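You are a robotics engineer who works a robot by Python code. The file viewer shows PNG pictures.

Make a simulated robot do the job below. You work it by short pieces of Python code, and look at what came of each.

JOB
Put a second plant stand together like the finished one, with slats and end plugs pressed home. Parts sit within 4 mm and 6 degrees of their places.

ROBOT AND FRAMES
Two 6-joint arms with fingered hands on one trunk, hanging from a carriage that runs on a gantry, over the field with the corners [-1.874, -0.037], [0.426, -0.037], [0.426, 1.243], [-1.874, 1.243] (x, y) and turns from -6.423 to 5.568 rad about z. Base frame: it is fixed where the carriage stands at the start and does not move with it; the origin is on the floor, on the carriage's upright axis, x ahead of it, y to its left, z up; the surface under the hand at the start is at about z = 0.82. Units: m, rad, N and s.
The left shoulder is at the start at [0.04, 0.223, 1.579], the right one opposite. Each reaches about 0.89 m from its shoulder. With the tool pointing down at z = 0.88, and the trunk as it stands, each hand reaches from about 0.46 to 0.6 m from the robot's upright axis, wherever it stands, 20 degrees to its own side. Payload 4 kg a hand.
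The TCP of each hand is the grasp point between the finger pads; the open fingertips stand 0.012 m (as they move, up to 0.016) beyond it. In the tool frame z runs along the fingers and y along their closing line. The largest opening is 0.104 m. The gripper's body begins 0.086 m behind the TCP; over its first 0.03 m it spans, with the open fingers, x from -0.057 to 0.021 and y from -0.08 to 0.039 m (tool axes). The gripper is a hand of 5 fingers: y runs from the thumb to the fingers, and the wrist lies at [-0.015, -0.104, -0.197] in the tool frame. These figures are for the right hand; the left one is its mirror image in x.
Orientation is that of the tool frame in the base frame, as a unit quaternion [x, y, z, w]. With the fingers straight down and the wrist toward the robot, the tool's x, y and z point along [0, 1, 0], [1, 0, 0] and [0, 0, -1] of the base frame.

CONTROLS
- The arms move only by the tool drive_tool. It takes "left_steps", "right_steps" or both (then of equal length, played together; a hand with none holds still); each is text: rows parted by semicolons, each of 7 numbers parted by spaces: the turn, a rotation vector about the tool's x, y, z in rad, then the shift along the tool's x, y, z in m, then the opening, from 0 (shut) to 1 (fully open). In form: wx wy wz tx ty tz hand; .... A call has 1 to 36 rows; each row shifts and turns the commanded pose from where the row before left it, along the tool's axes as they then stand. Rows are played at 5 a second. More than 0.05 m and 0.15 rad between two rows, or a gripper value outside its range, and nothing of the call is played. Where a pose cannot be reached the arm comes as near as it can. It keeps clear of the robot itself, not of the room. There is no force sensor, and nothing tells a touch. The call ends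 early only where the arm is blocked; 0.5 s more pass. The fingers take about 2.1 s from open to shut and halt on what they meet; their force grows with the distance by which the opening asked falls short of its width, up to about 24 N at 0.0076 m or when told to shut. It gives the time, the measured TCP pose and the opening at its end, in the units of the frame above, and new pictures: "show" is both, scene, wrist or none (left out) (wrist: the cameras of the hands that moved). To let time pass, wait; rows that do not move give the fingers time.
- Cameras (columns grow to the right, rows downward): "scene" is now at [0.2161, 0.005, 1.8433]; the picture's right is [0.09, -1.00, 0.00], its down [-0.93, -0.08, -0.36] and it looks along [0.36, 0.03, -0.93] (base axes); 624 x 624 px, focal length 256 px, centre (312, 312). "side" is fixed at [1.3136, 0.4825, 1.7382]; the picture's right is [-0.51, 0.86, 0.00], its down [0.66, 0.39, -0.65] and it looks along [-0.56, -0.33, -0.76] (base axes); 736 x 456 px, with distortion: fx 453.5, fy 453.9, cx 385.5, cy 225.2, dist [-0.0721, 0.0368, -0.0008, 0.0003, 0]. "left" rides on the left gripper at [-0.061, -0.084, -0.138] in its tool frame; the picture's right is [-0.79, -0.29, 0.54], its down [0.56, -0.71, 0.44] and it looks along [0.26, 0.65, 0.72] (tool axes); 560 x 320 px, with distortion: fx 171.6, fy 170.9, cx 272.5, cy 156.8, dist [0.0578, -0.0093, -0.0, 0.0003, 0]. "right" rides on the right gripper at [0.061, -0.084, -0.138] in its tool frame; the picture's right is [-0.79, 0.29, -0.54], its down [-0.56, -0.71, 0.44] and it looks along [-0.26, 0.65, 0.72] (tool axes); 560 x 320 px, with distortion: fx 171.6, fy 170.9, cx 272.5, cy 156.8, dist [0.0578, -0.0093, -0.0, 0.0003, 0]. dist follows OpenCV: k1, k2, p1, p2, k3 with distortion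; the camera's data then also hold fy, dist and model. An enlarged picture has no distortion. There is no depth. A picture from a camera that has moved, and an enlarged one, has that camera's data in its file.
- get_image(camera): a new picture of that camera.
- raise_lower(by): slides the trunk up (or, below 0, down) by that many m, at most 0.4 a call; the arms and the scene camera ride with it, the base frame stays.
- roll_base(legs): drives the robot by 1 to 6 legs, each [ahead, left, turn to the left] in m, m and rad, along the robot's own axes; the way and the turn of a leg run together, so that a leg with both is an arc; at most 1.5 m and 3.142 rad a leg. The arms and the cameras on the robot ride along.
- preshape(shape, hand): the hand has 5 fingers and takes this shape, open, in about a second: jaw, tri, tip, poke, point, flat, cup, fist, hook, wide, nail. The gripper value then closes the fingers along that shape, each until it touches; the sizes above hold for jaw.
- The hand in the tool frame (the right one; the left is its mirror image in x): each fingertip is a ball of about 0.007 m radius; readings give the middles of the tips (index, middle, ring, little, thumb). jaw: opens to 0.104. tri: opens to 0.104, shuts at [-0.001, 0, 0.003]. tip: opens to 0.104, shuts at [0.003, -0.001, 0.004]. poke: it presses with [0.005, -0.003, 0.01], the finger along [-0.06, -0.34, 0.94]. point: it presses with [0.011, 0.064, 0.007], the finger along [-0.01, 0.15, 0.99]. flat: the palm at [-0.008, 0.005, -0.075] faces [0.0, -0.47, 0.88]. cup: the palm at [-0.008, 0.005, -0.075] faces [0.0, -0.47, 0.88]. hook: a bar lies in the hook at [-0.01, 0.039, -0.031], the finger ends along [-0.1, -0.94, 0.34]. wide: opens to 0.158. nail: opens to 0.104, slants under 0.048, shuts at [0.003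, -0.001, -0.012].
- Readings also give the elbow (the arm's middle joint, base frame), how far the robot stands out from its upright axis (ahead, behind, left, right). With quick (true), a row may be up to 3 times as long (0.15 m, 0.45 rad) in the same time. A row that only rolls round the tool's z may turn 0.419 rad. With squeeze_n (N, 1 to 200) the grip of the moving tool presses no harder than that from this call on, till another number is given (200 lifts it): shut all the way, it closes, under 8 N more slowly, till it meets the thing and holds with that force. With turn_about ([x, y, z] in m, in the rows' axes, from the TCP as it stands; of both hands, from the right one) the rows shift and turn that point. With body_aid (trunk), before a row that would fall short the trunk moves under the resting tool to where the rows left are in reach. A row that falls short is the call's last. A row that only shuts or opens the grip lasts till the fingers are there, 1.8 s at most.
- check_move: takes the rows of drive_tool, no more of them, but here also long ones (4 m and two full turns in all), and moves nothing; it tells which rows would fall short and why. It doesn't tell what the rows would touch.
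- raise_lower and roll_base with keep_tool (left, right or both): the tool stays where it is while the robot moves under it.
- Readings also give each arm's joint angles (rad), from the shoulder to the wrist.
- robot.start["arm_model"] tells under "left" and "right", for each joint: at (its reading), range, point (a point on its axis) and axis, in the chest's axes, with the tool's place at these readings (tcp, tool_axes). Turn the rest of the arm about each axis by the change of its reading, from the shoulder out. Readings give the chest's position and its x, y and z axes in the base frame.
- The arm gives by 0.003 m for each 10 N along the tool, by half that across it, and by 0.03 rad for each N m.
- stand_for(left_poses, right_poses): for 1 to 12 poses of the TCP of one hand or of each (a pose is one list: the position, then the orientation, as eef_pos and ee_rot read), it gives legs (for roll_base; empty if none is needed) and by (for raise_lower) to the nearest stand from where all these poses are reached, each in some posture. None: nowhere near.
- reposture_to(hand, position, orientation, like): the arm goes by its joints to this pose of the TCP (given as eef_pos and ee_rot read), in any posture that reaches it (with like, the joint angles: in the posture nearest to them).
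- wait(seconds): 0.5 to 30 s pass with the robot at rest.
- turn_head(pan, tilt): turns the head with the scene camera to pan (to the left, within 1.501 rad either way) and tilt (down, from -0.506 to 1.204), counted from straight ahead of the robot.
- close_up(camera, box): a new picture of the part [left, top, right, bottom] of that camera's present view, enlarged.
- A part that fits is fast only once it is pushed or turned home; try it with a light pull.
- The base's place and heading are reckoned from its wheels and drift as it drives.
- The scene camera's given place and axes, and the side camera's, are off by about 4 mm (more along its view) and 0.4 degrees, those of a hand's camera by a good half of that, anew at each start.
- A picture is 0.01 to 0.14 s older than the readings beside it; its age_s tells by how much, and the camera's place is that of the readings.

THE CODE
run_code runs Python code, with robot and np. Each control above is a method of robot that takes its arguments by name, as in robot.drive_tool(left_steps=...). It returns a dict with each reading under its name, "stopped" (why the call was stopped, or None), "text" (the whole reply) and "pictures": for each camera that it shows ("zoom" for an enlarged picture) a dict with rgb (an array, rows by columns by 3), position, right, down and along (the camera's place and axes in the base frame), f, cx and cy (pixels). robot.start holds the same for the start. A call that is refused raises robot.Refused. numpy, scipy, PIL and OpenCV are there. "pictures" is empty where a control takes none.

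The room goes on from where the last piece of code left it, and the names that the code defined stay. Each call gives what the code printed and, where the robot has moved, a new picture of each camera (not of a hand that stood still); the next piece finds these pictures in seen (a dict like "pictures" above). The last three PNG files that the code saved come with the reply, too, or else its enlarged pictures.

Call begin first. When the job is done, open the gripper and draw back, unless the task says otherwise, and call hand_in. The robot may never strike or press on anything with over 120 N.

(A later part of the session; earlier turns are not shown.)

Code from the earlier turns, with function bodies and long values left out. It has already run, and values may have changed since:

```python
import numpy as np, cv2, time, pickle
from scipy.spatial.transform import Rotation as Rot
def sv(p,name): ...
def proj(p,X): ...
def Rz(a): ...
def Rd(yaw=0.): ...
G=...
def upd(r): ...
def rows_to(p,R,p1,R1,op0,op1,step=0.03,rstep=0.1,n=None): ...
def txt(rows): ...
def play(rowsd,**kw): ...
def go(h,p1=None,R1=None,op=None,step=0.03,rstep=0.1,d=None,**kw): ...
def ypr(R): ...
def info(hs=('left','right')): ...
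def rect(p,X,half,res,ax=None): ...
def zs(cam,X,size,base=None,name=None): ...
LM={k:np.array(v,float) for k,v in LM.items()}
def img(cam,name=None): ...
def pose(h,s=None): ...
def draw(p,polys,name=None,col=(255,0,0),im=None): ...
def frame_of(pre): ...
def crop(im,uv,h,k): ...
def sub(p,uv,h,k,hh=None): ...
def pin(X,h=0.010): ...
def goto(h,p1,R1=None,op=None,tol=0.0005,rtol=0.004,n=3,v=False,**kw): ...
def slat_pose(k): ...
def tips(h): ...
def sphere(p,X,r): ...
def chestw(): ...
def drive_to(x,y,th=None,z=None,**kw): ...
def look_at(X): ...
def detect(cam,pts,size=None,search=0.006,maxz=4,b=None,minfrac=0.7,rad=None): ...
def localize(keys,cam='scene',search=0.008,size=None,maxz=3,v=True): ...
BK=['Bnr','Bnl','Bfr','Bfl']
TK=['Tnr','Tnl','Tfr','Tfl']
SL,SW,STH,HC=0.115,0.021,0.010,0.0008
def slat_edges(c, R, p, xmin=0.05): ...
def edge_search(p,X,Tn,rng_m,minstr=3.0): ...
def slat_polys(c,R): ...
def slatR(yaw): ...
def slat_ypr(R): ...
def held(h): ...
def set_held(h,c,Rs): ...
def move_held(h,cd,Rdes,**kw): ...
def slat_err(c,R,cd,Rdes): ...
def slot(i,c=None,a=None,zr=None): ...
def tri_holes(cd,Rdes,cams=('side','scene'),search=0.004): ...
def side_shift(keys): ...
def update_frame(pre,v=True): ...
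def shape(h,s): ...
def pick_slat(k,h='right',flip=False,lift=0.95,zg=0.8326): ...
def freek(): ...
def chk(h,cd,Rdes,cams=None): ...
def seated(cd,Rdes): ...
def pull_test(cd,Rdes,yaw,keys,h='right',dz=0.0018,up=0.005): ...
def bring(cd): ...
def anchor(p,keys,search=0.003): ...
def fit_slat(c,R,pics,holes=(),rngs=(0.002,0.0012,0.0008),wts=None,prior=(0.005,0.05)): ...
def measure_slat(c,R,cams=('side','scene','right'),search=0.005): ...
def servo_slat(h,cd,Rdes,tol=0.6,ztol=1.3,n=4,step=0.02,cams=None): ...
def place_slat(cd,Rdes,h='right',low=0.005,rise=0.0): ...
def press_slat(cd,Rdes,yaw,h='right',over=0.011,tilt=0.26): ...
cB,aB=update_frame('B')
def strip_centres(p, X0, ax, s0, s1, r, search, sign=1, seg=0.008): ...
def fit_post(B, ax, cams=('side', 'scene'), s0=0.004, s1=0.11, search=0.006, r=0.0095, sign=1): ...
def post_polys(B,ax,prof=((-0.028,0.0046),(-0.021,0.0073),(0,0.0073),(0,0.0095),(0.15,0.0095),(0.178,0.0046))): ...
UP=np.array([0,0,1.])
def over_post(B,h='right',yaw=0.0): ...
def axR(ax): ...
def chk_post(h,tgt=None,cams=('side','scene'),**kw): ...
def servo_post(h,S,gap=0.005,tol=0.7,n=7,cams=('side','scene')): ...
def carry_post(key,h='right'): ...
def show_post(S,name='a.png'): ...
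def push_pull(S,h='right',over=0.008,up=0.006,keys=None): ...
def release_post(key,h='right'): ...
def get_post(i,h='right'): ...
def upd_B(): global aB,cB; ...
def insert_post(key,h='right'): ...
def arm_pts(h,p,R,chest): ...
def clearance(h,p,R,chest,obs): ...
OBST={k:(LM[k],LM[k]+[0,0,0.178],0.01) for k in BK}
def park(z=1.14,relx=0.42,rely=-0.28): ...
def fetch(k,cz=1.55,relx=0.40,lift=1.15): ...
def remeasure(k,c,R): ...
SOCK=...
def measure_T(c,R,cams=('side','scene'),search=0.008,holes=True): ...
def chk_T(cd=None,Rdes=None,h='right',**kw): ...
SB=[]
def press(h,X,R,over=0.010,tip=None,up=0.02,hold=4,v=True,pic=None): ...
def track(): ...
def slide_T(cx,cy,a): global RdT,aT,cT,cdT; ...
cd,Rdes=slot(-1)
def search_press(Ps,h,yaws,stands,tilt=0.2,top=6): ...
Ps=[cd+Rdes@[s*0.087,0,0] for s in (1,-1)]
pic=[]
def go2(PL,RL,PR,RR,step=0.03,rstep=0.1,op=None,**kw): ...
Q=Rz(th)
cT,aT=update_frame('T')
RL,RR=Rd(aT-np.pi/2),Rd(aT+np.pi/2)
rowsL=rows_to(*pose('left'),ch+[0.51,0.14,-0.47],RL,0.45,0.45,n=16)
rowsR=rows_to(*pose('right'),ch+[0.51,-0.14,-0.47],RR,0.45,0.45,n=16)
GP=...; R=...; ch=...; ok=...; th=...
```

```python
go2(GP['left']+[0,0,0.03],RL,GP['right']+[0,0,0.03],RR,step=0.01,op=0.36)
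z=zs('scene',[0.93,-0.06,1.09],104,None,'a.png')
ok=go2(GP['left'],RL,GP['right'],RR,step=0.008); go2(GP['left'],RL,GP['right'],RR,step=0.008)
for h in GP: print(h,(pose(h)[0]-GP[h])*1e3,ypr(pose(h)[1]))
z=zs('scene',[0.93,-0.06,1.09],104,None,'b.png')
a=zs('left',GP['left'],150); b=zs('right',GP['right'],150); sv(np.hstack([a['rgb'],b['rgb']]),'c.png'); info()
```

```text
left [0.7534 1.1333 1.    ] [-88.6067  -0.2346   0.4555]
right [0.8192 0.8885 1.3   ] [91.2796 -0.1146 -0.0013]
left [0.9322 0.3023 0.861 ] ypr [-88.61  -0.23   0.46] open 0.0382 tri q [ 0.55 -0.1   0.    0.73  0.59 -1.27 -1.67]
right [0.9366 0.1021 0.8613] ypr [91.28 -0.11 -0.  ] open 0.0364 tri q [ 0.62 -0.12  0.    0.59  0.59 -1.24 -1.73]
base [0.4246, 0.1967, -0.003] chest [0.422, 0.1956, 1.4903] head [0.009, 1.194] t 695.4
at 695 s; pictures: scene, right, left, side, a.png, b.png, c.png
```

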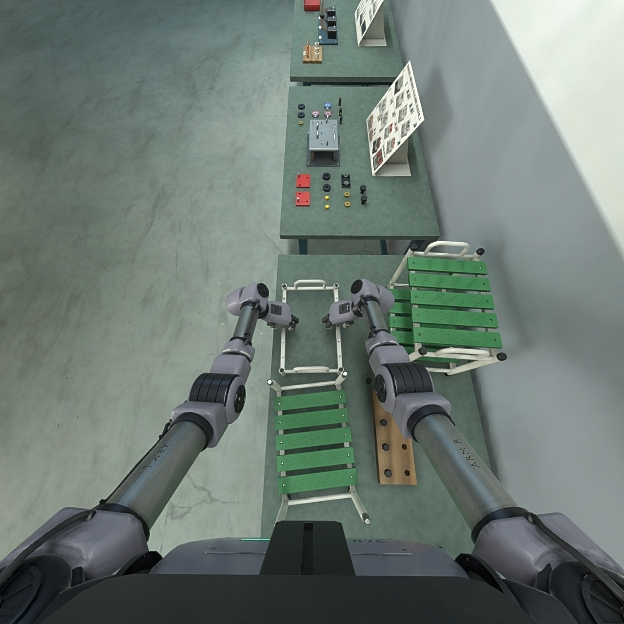

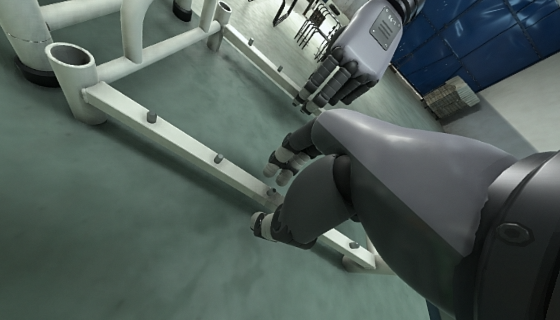

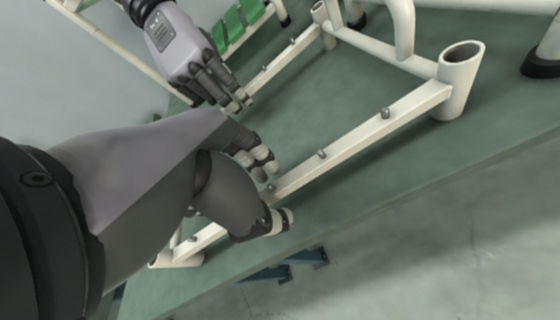

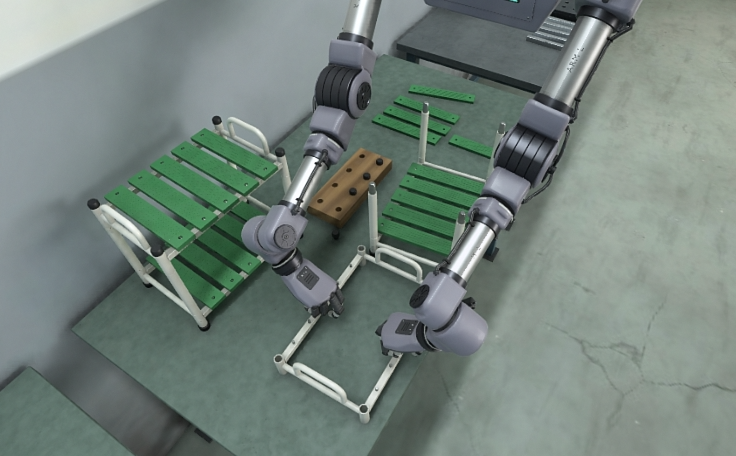

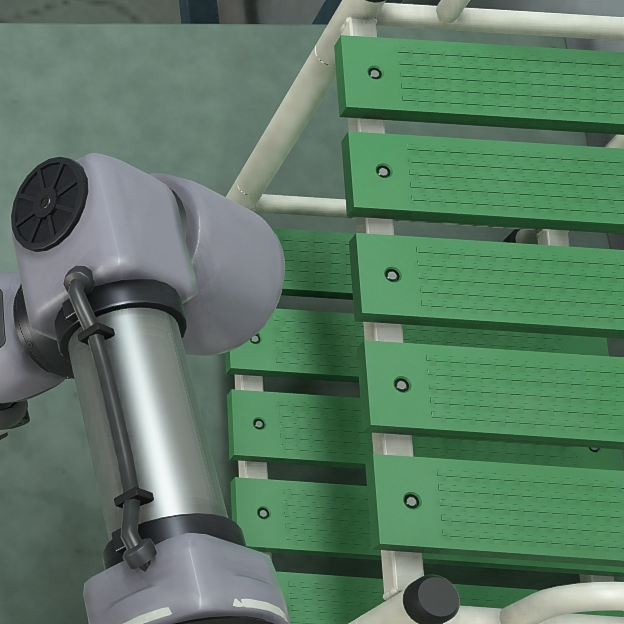

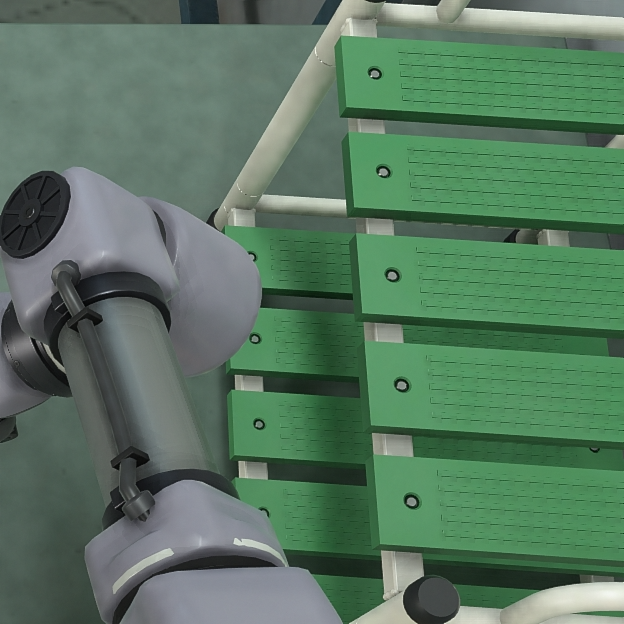

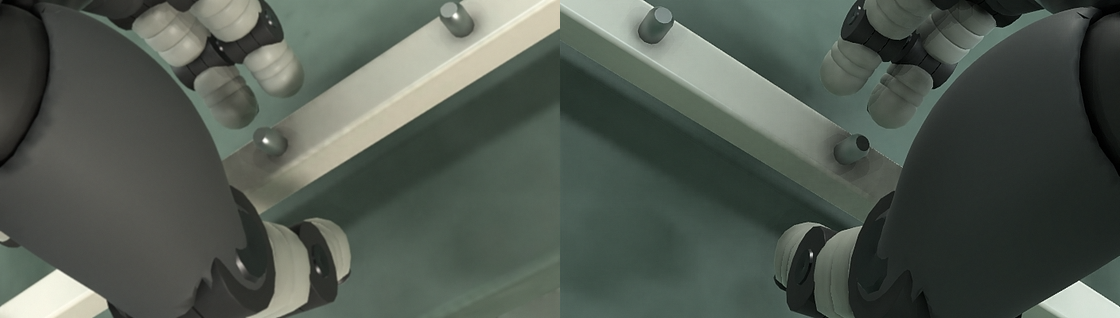

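```python
def grip2(op,**kw): return play({h:[np.r_[np.zeros(6),op]] for h in ('left','right')},**kw)
def rel2(d,step=0.01,op=None):
    (pl_,Rl),(pr_,Rr)=pose('left'),pose('right'); return go2(pl_+d,Rl,pr_+d,Rr,step=step,op=op)
L_=[np.array([cT+Rz(aT)@[x,-0.1+y,-0.0155-z] for x in (-0.1,0.0)]) for y,z in ((0.008,0),(-0.008,0),(-0.008,0.012),(-0.008,0.016))]
draw(b,L_,'a.png')
grip2(0,squeeze_n=200); info()
for h in GP: print(h,tips(h)[[0,1,4]]-GP[h])
set_held('right',cT,Rz(aT)); chk_T(holes=False)
rel2(np.array([0,0,0.016]),step=0.003); chk_T(holes=False); upd(robot.wait(seconds=3)); chk_T(holes=False); info()
```

```text
left [0.9319 0.3019 0.8606] ypr [-88.61  -0.23   0.34] open 0.0122 tri q [ 0.55 -0.1   0.    0.73  0.59 -1.27 -1.67]
right [0.9361 0.1024 0.8612] ypr [91.28 -0.23  0.11] open 0.0048 tri q [ 0.62 -0.12  0.    0.59  0.59 -1.25 -1.73]
base [0.4246, 0.1967, -0.003] chest [0.422, 0.1956, 1.4902] head [0.009, 1.194] t 697.3
left [[-0.0062 -0.0115 -0.0035]
 [ 0.011  -0.0124 -0.0016]
 [-0.0003  0.0117 -0.0016]]
right [[-0.0061  0.0109 -0.0038]
 [ 0.0098  0.0115 -0.0033]
 [ 0.0018 -0.0122 -0.0014]]
T [0.9332 0.2011 0.88  ] ypr [1.23 0.03 0.03] siTnr siTfr siTfl scTnr scTnl scTfr scTfl res 0.42 jump [-0.4 -0.1 -0.7] open 0.0048
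T [0.9317 0.2013 0.8948] ypr [ 1.37 -1.31  0.2 ] siTnr siTfr siTfl scTnr scTnl scTfr scTfl res 0.39 jump [0.5 1.7 0.3] open 0.0048
T [0.9321 0.2014 0.8949] ypr [ 1.33 -1.53  0.21] siTnr siTfr siTfl scTnr scTnl scTfr scTfl res 0.44 jump [-0.1  0.   0. ] open 0.0048
left [0.932  0.3016 0.877 ] ypr [-88.72  -0.35   0.45] open 0.0105 tri q [ 0.5  -0.11  0.    0.85  0.57 -1.34 -1.63]
right [0.9349 0.101  0.8757] ypr [91.51 -0.23  0.11] open 0.0048 tri q [ 0.57 -0.12  0.    0.74  0.56 -1.33 -1.67]
base [0.4246, 0.1967, -0.003] chest [0.4216, 0.1956, 1.4903] head [0.009, 1.194] t 702.0
at 702 s; pictures: scene, right, left, side, a.png
```

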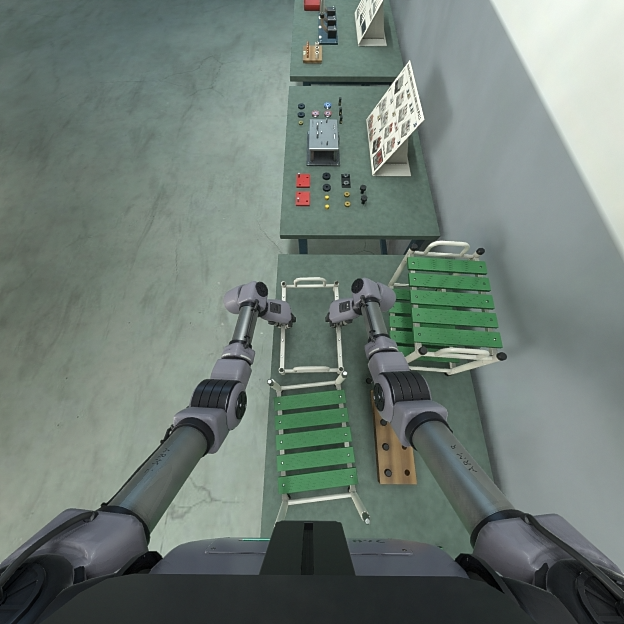

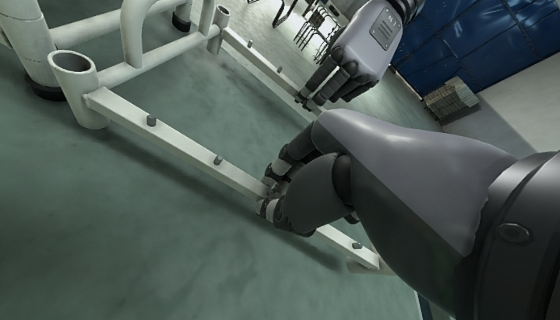

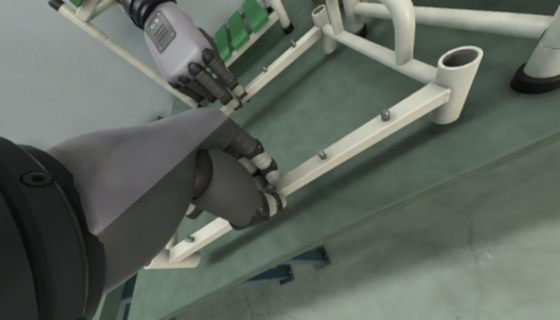

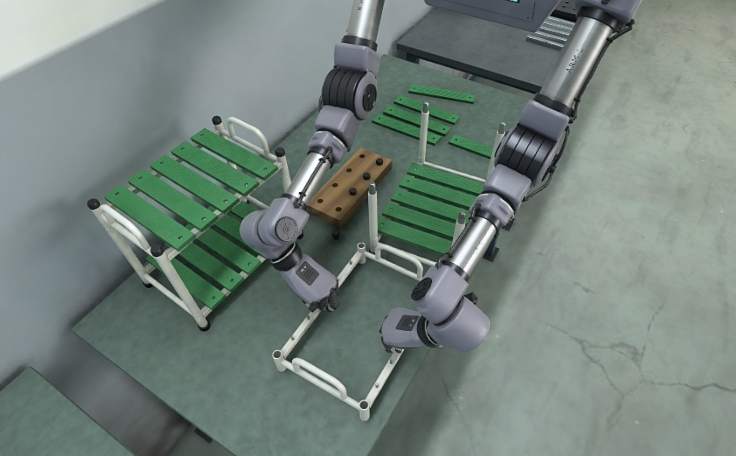

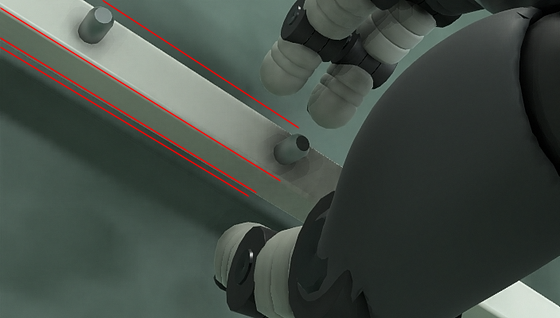

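```python
def move_T(cd,Rdes,g=1.0,step=0.02,rstep=0.03):
    c,R=held('right'); Q=Rot.from_rotvec(g*Rot.from_matrix(Rdes@R.T).as_rotvec()).as_matrix(); c1=c+g*(cd-c)
    (pl_,Rl),(pr_,Rr)=pose('left'),pose('right')
    return go2(Q@(pl_-c)+c1,Q@Rl,Q@(pr_-c)+c1,Q@Rr,step=step,rstep=rstep)
c,R=held('right')
ok=move_T(c+[0.002,0,0.04],Rz(aT),step=0.01); chk_T(holes=False)
if ok:
    upd(robot.raise_lower(by=0.13)); ok=rel2(np.array([0,0,0.09]),step=0.015); chk_T(holes=False,search=0.01); info()
```

```text
T [0.9343 0.2012 0.9359] ypr [ 1.19  0.06 -0.2 ] siTnr siTfr siTfl scTnr scTnl scTfr scTfl res 0.42 jump [-1.  -0.8  0. ] open 0.0048
T [0.9339 0.2016 1.1552] ypr [ 1.13 -0.28 -0.24] siTnr siTfr siTfl scTnr scTnl scTfr scTfl res 0.48 jump [-0.4 -0.3 -0.3] open 0.0048
left [0.9324 0.3027 1.1363] ypr [-88.83  -0.56  -1.15] open 0.0105 tri q [ 0.44 -0.14  0.    1.38  0.54 -1.75 -1.37]
right [0.9376 0.1022 1.1366] ypr [91.51 -0.02  1.6 ] open 0.0048 tri q [ 0.47 -0.16  0.    1.32  0.51 -1.76 -1.4 ]
base [0.4246, 0.1967, -0.003] chest [0.422, 0.197, 1.6211] head [0.009, 1.194] t 707.1
at 707 s; pictures: scene, right, left, side, 1614_zoom.png, 1615_zoom.png, 1617_zoom.png
```

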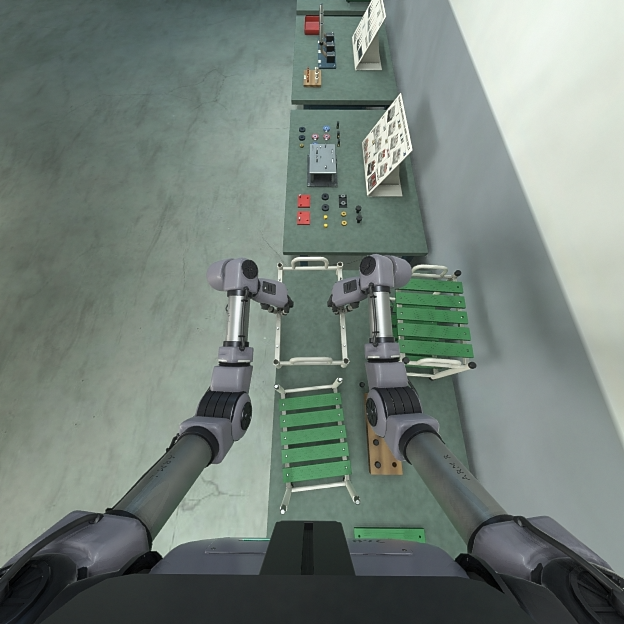

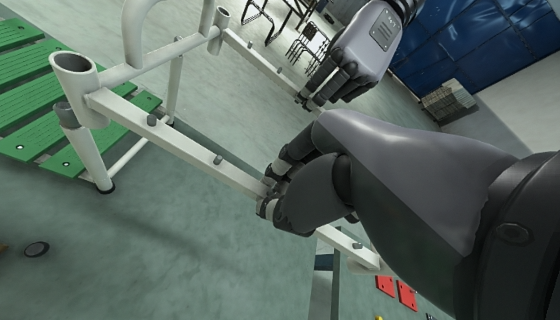

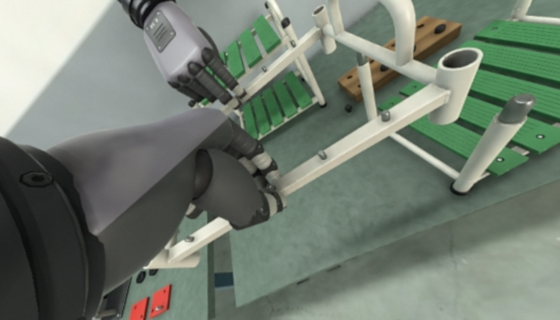

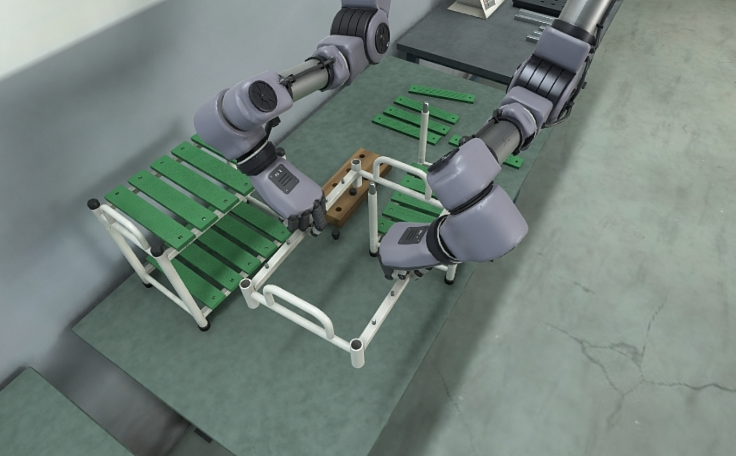

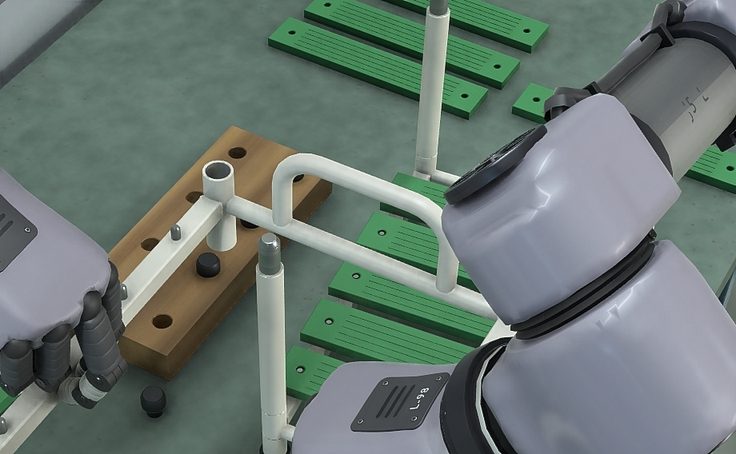

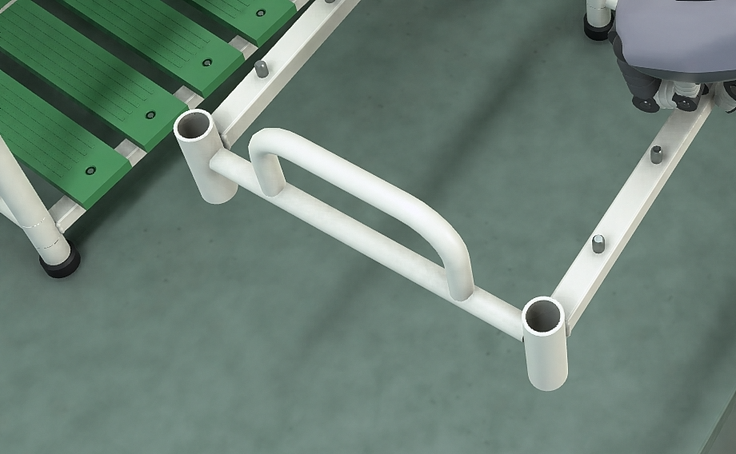

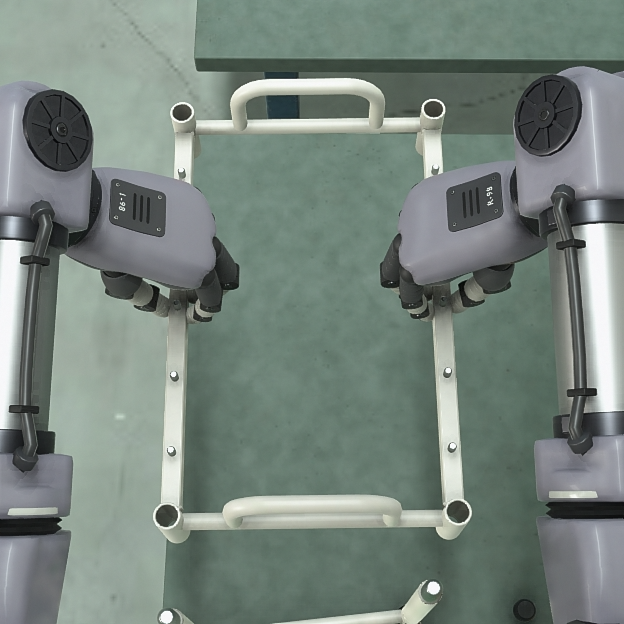

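```python
c,R=held('right'); ch,th=chestw(); yaw=Rot.from_matrix(R).as_euler('ZYX')[0]; dth=aB-yaw
nb=cB-Rz(dth)@(c-ch); print(nb,th+dth)
drive_to(nb[0],nb[1],th+dth); info()
pts={}
for i in range(-2,3):
    cc,RR_=slot(i)
    for s,n in ((1,'L'),(-1,'R')): pts['sB%d%s'%(i+2,n)]=cc+RR_@[s*0.1,0,-HC]
for k in pts:
    if k not in SB: LM[k]=pts[k]; SB.append(k)
G.anch=SB+freek(); localize(G.anch,maxz=2)
ZTOP=cB[2]+0.15+0.06
cdF=np.array([cB[0],cB[1],ZTOP]); RdF=Rz(aB)
e=chk_T(cdF,RdF,holes=False,search=0.012)
```

```text
[0.0548 0.1371 1.3563] 0.0929670738825749
left [0.5549 0.2875 1.137 ] ypr [-83.67  -0.62  -1.18] open 0.0105 tri q [ 0.44 -0.14  0.    1.38  0.54 -1.75 -1.37]
right [0.5773 0.0884 1.1381] ypr [96.67  0.01  1.72] open 0.0045 tri q [ 0.47 -0.16  0.    1.32  0.51 -1.77 -1.4 ]
base [0.0552, 0.1355, 0.092] chest [0.0563, 0.1357, 1.621] head [0.009, 1.194] t 710.0
localize ['sB1L', 'sB2L', 'sB1R', 'sB2R', 'sB3R', 's6L', 's8L', 's8R', 's9L', 's9R'] shift mm [ 0.2 -0.8] rot -0.0004 res max 0.54 off [-0.0014 -0.0003 -0.    ]
T [0.5656 0.1876 1.1556] ypr [ 6.36 -0.39 -0.33] siTnr siTfr siTfl scTnr scTnl scTfr scTfl res 1.01 jump [ 0.6  1.5 -1. ] open 0.0045
    {'nr': [-0.0, -1.4, 54.7], 'nl': [0.5, -1.4, 53.6], 'fr': [0.1, -2.2, 56.9], 'fl': [0.5, -2.1, 55.7]}
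at 710 s; pictures: scene, right, left, side, 1622_zoom.png, 1624_zoom.png, 1626_zoom.png
```

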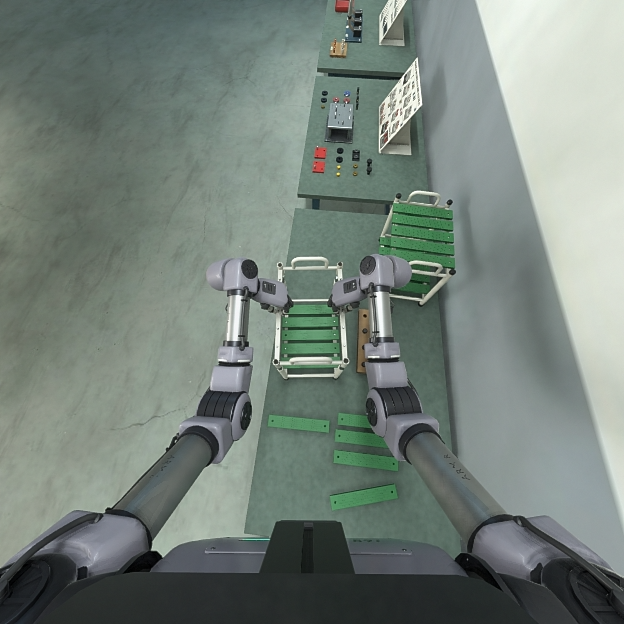

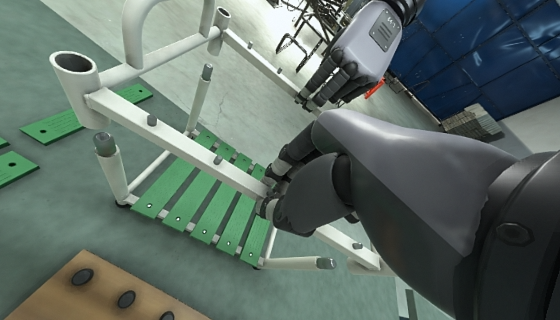

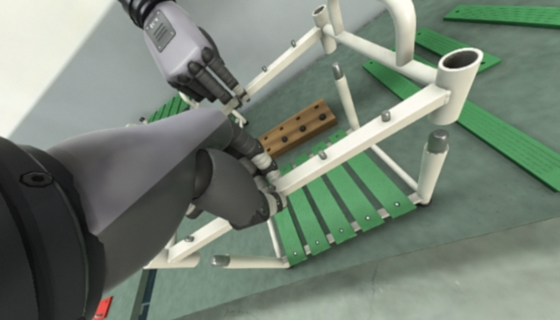

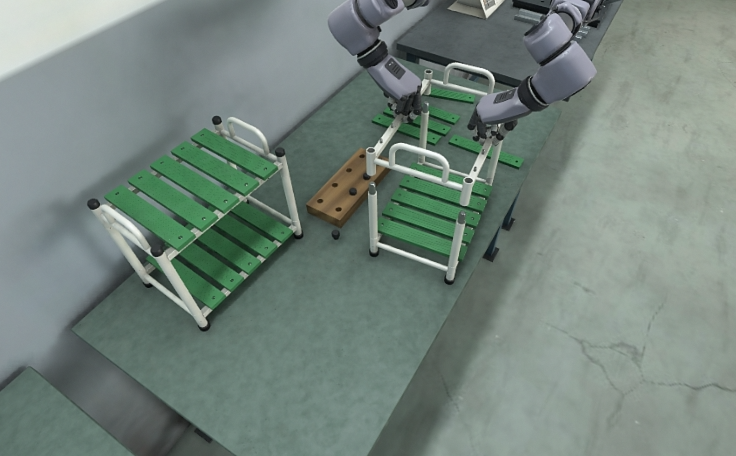

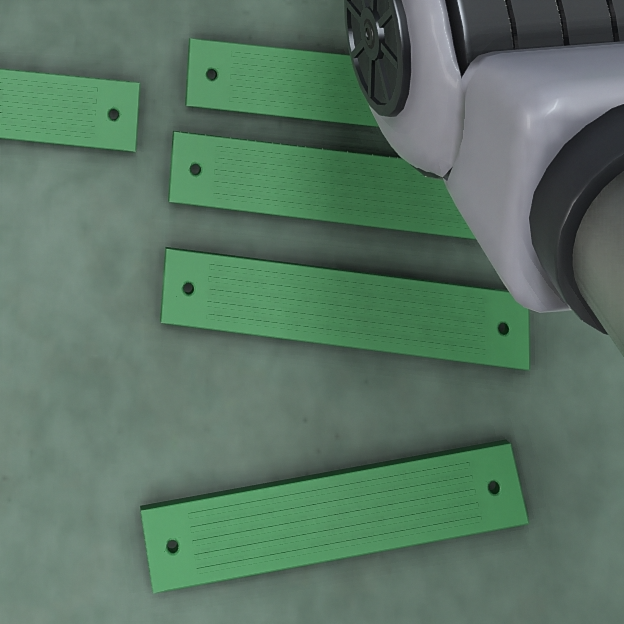

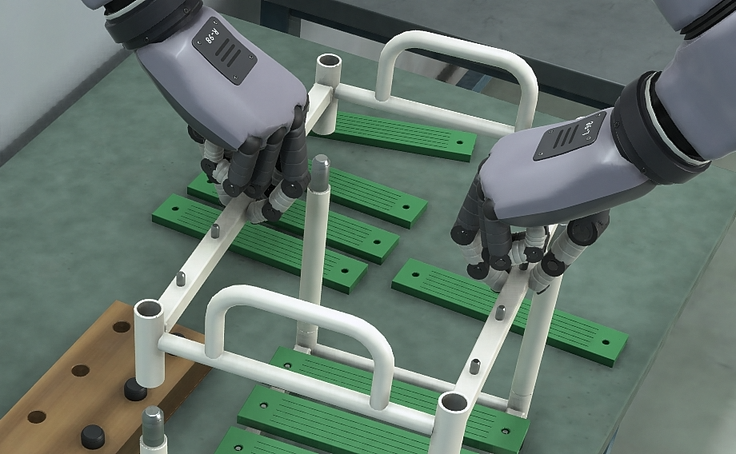

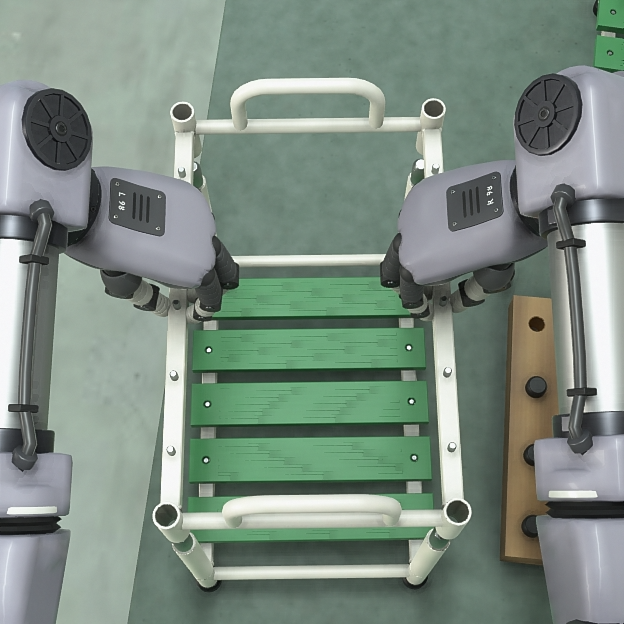

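```python
tg=cdF+[0,0,0.033]
move_T(tg,RdF,step=0.006); e=chk_T(tg,RdF,holes=False)
for i in range(4):
    if np.linalg.norm(e[:,:2],axis=1).max()<0.9 and np.ptp(e[:,2])<2: break
    move_T(tg,RdF,g=0.6); e=chk_T(tg,RdF,holes=False)
sd=img('side'); o=[]
for k in ('Bfr','Bfl','Bnr'):
    X=LM[k]+[0,0,0.18]; z=zs('side',X,123,sd); o.append(sub(z,proj(z,X)[0],50,3,70)['rgb'])
sv(np.hstack(o),'a.png')
a=zs('left',LM['Bnl']+[0,0,0.18],130); b=zs('right',LM['Bnr']+[0,0,0.18],130); sv(np.hstack([a['rgb'],b['rgb']]),'b.png')
```

```text
T [0.5653 0.1887 1.134 ] ypr [ 6.47 -0.11  0.05] siTnr siTfr siTfl scTnr scTnl scTfr scTfl res 0.44 jump [-0.8 -0.1  1. ] open 0.0042
    {'nr': [-0.4, -0.3, 0.3], 'nl': [-0.3, -0.3, 0.4], 'fr': [-0.4, -0.4, 0.9], 'fl': [-0.3, -0.4, 1.0]}
at 711 s; pictures: scene, right, left, side, a.png, b.png
```

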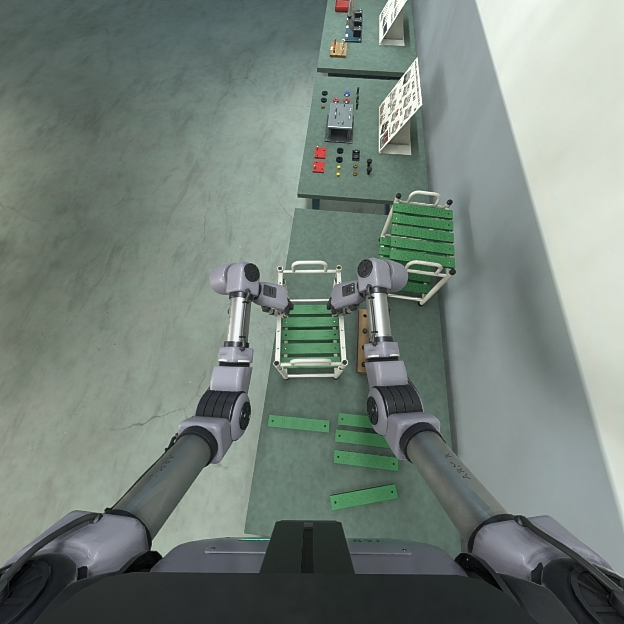

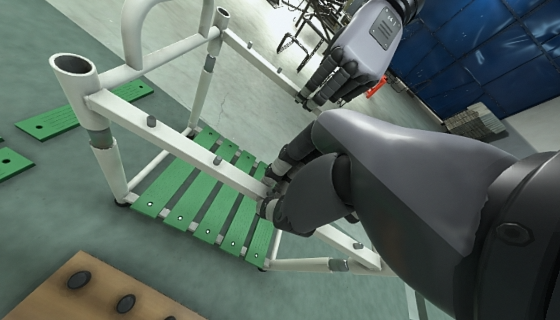

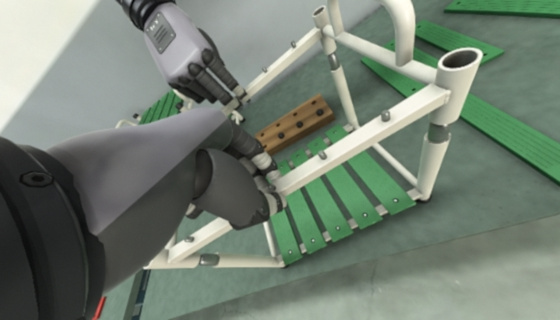

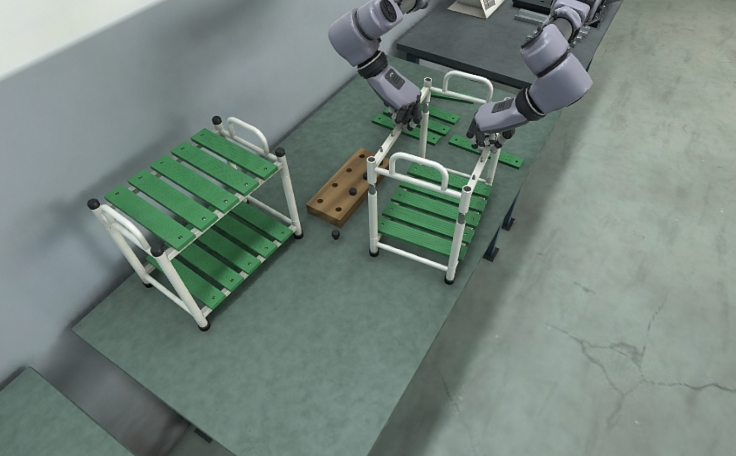

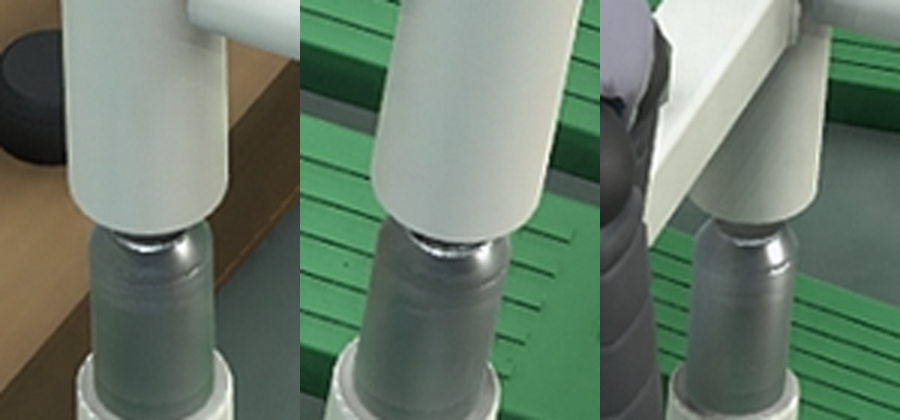

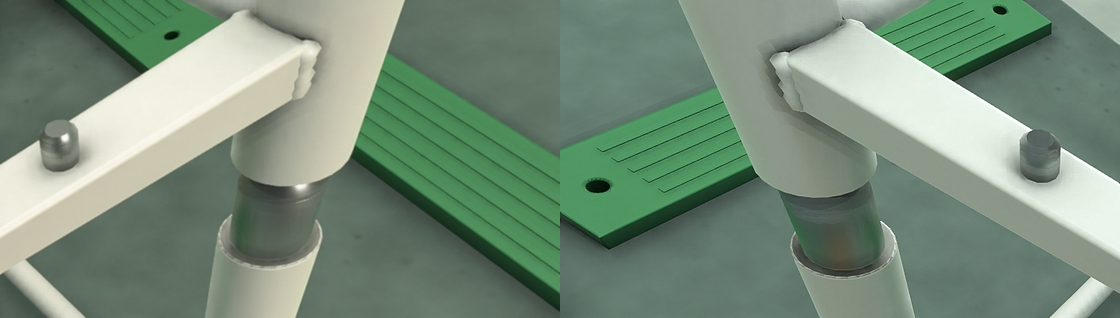

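```python
rel2(np.array([0.0002,0.0002,-0.017]),step=0.003); e=chk_T(cdF,RdF,holes=False)
if np.ptp(e[:,2])<4 and e[:,2].max()<20 and np.linalg.norm(e[:,:2],axis=1).max()<2.5:
    rel2(np.array([0,0,-e[:,2].mean()/1e3-0.001]),step=0.003); e=chk_T(cdF,RdF,holes=False)
sd=img('side'); o=[]
for k in ('Bfr','Bfl','Bnr'):
    X=LM[k]+[0,0,0.16]; z=zs('side',X,123,sd); o.append(sub(z,proj(z,X)[0],50,3,70)['rgb'])
sv(np.hstack(o),'a.png')
a=zs('left',LM['Bnl']+[0,0,0.16],130); b=zs('right',LM['Bnr']+[0,0,0.16],130); sv(np.hstack([a['rgb'],b['rgb']]),'b.png')
```

```text
T [0.5659 0.1894 1.1166] ypr [ 6.72  0.16 -0.06] siTnr siTfr siTfl scTnr scTnl scTfr scTfl res 0.57 jump [-0.7 -0.1 -0.5] open 0.0041
    {'nr': [0.5, -0.3, 16.8], 'nl': [-0.3, -0.4, 16.6], 'fr': [0.3, 0.9, 15.9], 'fl': [-0.5, 0.8, 15.7]}
T [0.5663 0.1891 1.1   ] ypr [ 6.79 -0.06 -0.02] siTnr siTnl siTfr siTfl scTnr scTnl scTfr scTfl res 0.42 jump [ 1.2 -0.3  0.8] open 0.0041
    {'nr': [1.2, -0.8, -0.5], 'nl': [0.2, -0.9, -0.6], 'fr': [1.0, 0.9, -0.2], 'fl': [0.0, 0.7, -0.3]}
at 715 s; pictures: scene, right, left, side, a.png, b.png
```

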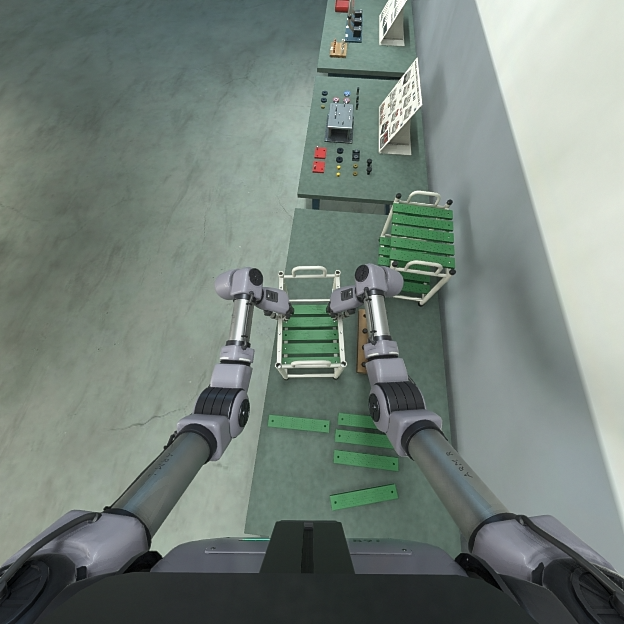

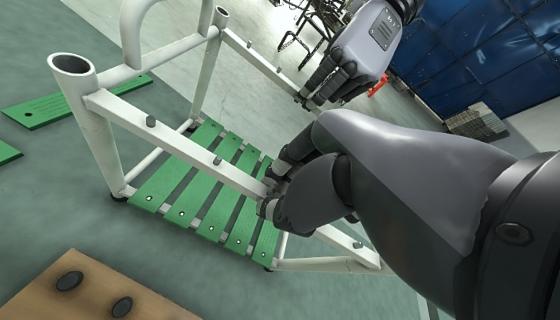

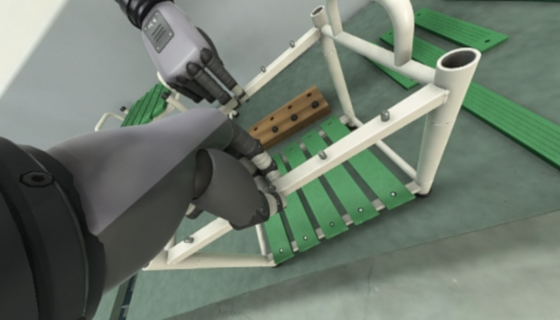

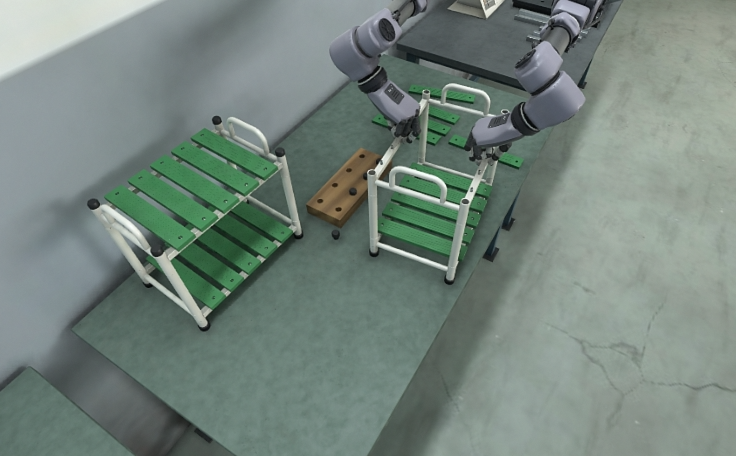

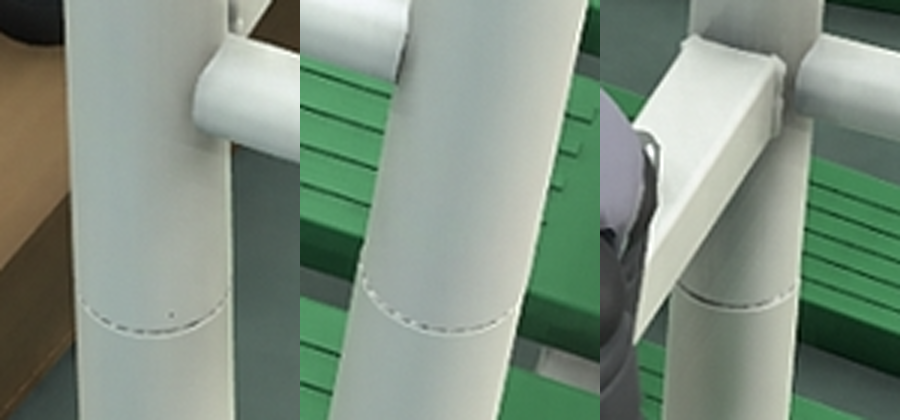

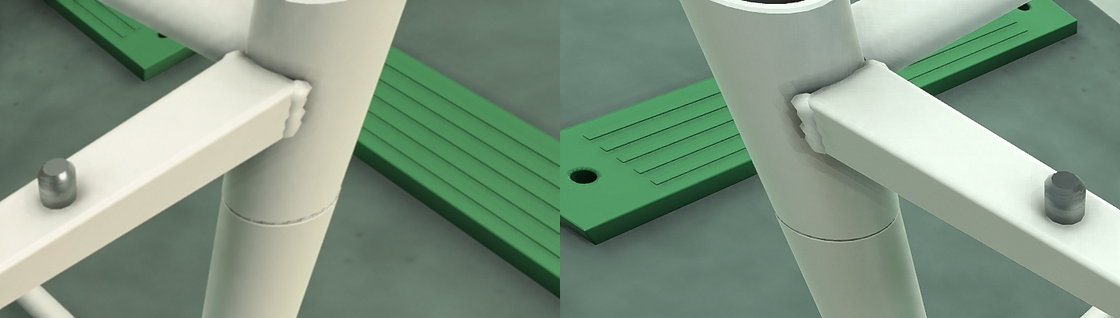

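```python
rel2(np.array([-0.001,0,-0.005]),step=0.002); upd(robot.wait(seconds=0.5)); rel2(np.array([0.001,0,0.004]),step=0.002)
grip2(0.38); rel2(np.array([0,0,0.06]),step=0.01)
ch,th=chestw(); Q=Rz(th)
go2(ch+Q@[0.48,0.22,-0.42],Rd(th-0.9),ch+Q@[0.48,-0.22,-0.42],Rd(th+0.9),rstep=0.1)
go2(ch+Q@[0.40,0.38,-0.41],Rd(th),ch+Q@[0.42,-0.28,-0.41],Rd(th),rstep=0.1); info()
c,R=measure_T(cdF,RdF,holes=False); print(c,Rot.from_matrix(R).as_euler('ZYX',degrees=True),G.got,G.m)
for k,v in SOCK.items(): LM['T'+k]=np.r_[c[:2],ZTOP]+Rz(aB)@v
upd_B(); cT,aT=update_frame('T'); print(cT,np.degrees(aT),cB,np.degrees(aB)); sv(G.pics[0],'a.png')
```

```text
left [0.4179 0.5515 1.2093] ypr [5.43 0.15 0.17] open 0.0402 tri q [-0.32  0.68  0.    2.22  0.39 -1.17  0.43]
right [ 0.4985 -0.1039  1.2099] ypr [ 5.19 -0.07 -0.25] open 0.0382 tri q [-0.11  0.04  0.    2.22  0.03 -1.45  0.02]
base [0.0551, 0.1355, 0.092] chest [0.0556, 0.137, 1.6191] head [0.009, 1.194] t 724.9
[0.5659 0.1892 1.0999] [ 6.5646 -0.0574 -0.0006] siTnr siTnl siTfr siTfl scTnr scTnl scTfr scTfl 0.3807576042509716
B moved [-0.1 -0. ] -0.0002 4 res 0.24
frame T ['Tnr', 'Tnl', 'Tfr', 'Tfl'] moved [0.5 0.2] 0.0012 res 0.28
[0.5664 0.1893 1.1004] 6.561229183771949 [0.5656 0.1891 0.8904] 6.482064972207715
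at 725 s; pictures: scene, right, left, side, a.png
```

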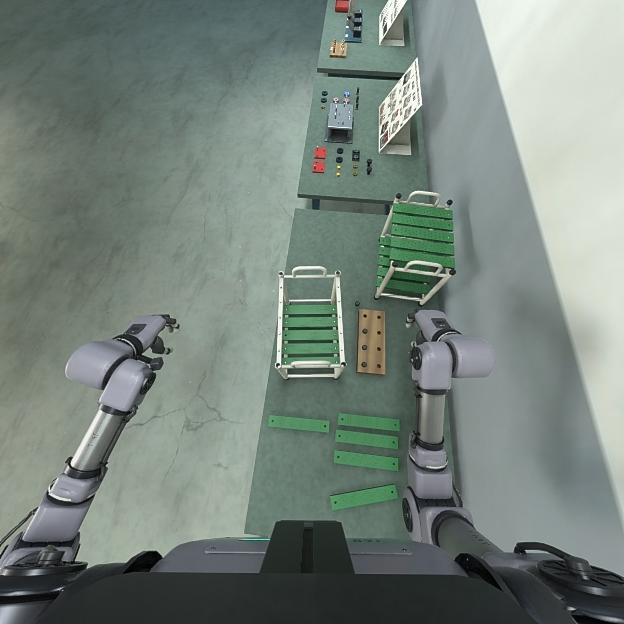

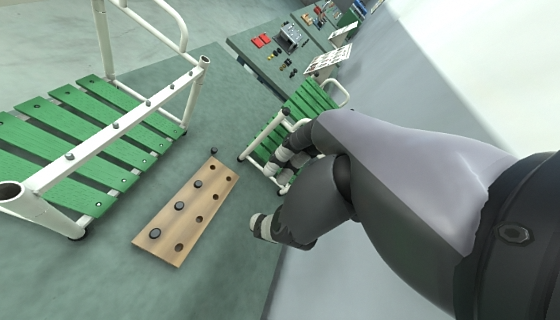

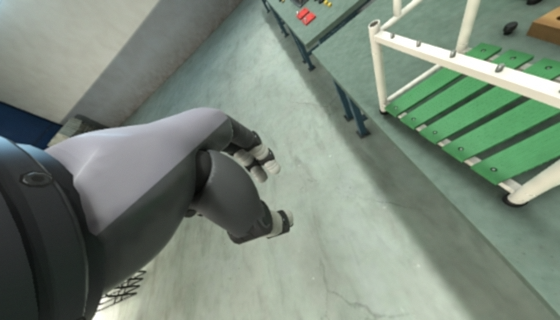

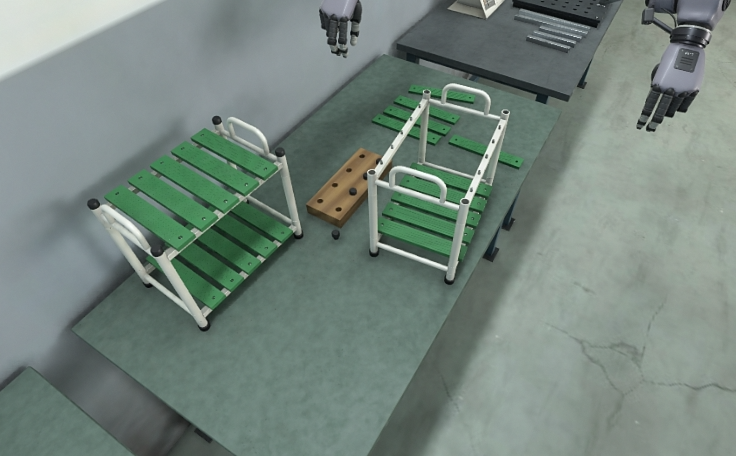

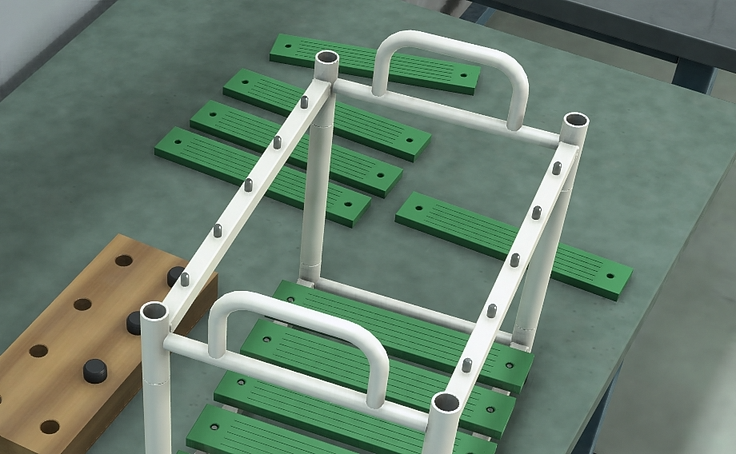

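```python
ZTOP=1.1000
for k in TK: LM[k][2]=ZTOP
cT,aT=update_frame('T'); ZRT=ZTOP-0.0155
u=Rz(aT)@[1,0,0]; v=Rz(aT)@[0,1,0]
X=cT+0.16*u+[0,0,0.005]; z=zs('side',X,170)
im,n,e1,e2=rect(z,X,0.12,0.00025,(v,np.array([0,0,-1.])))
for yy in np.arange(-0.12,0.121,0.02): x=int(n+yy/0.00025); cv2.line(im,(x,0),(x,2*n),(255,0,0),1)
for zz in np.arange(-0.02,0.061,0.01):
    y=int(n-(ZRT+STH+zz-X[2])/0.00025); cv2.line(im,(0,y),(2*n,y),(0,0,255) if abs(zz)>1e-6 else (255,255,0),1)
sv(im[n-260:n+220],'a.png')
```

```text
frame T ['Tnr', 'Tnl', 'Tfr', 'Tfl'] moved [-0.4 -0.2] -0.0000 res 0.23
at 725 s; pictures: a.png
```

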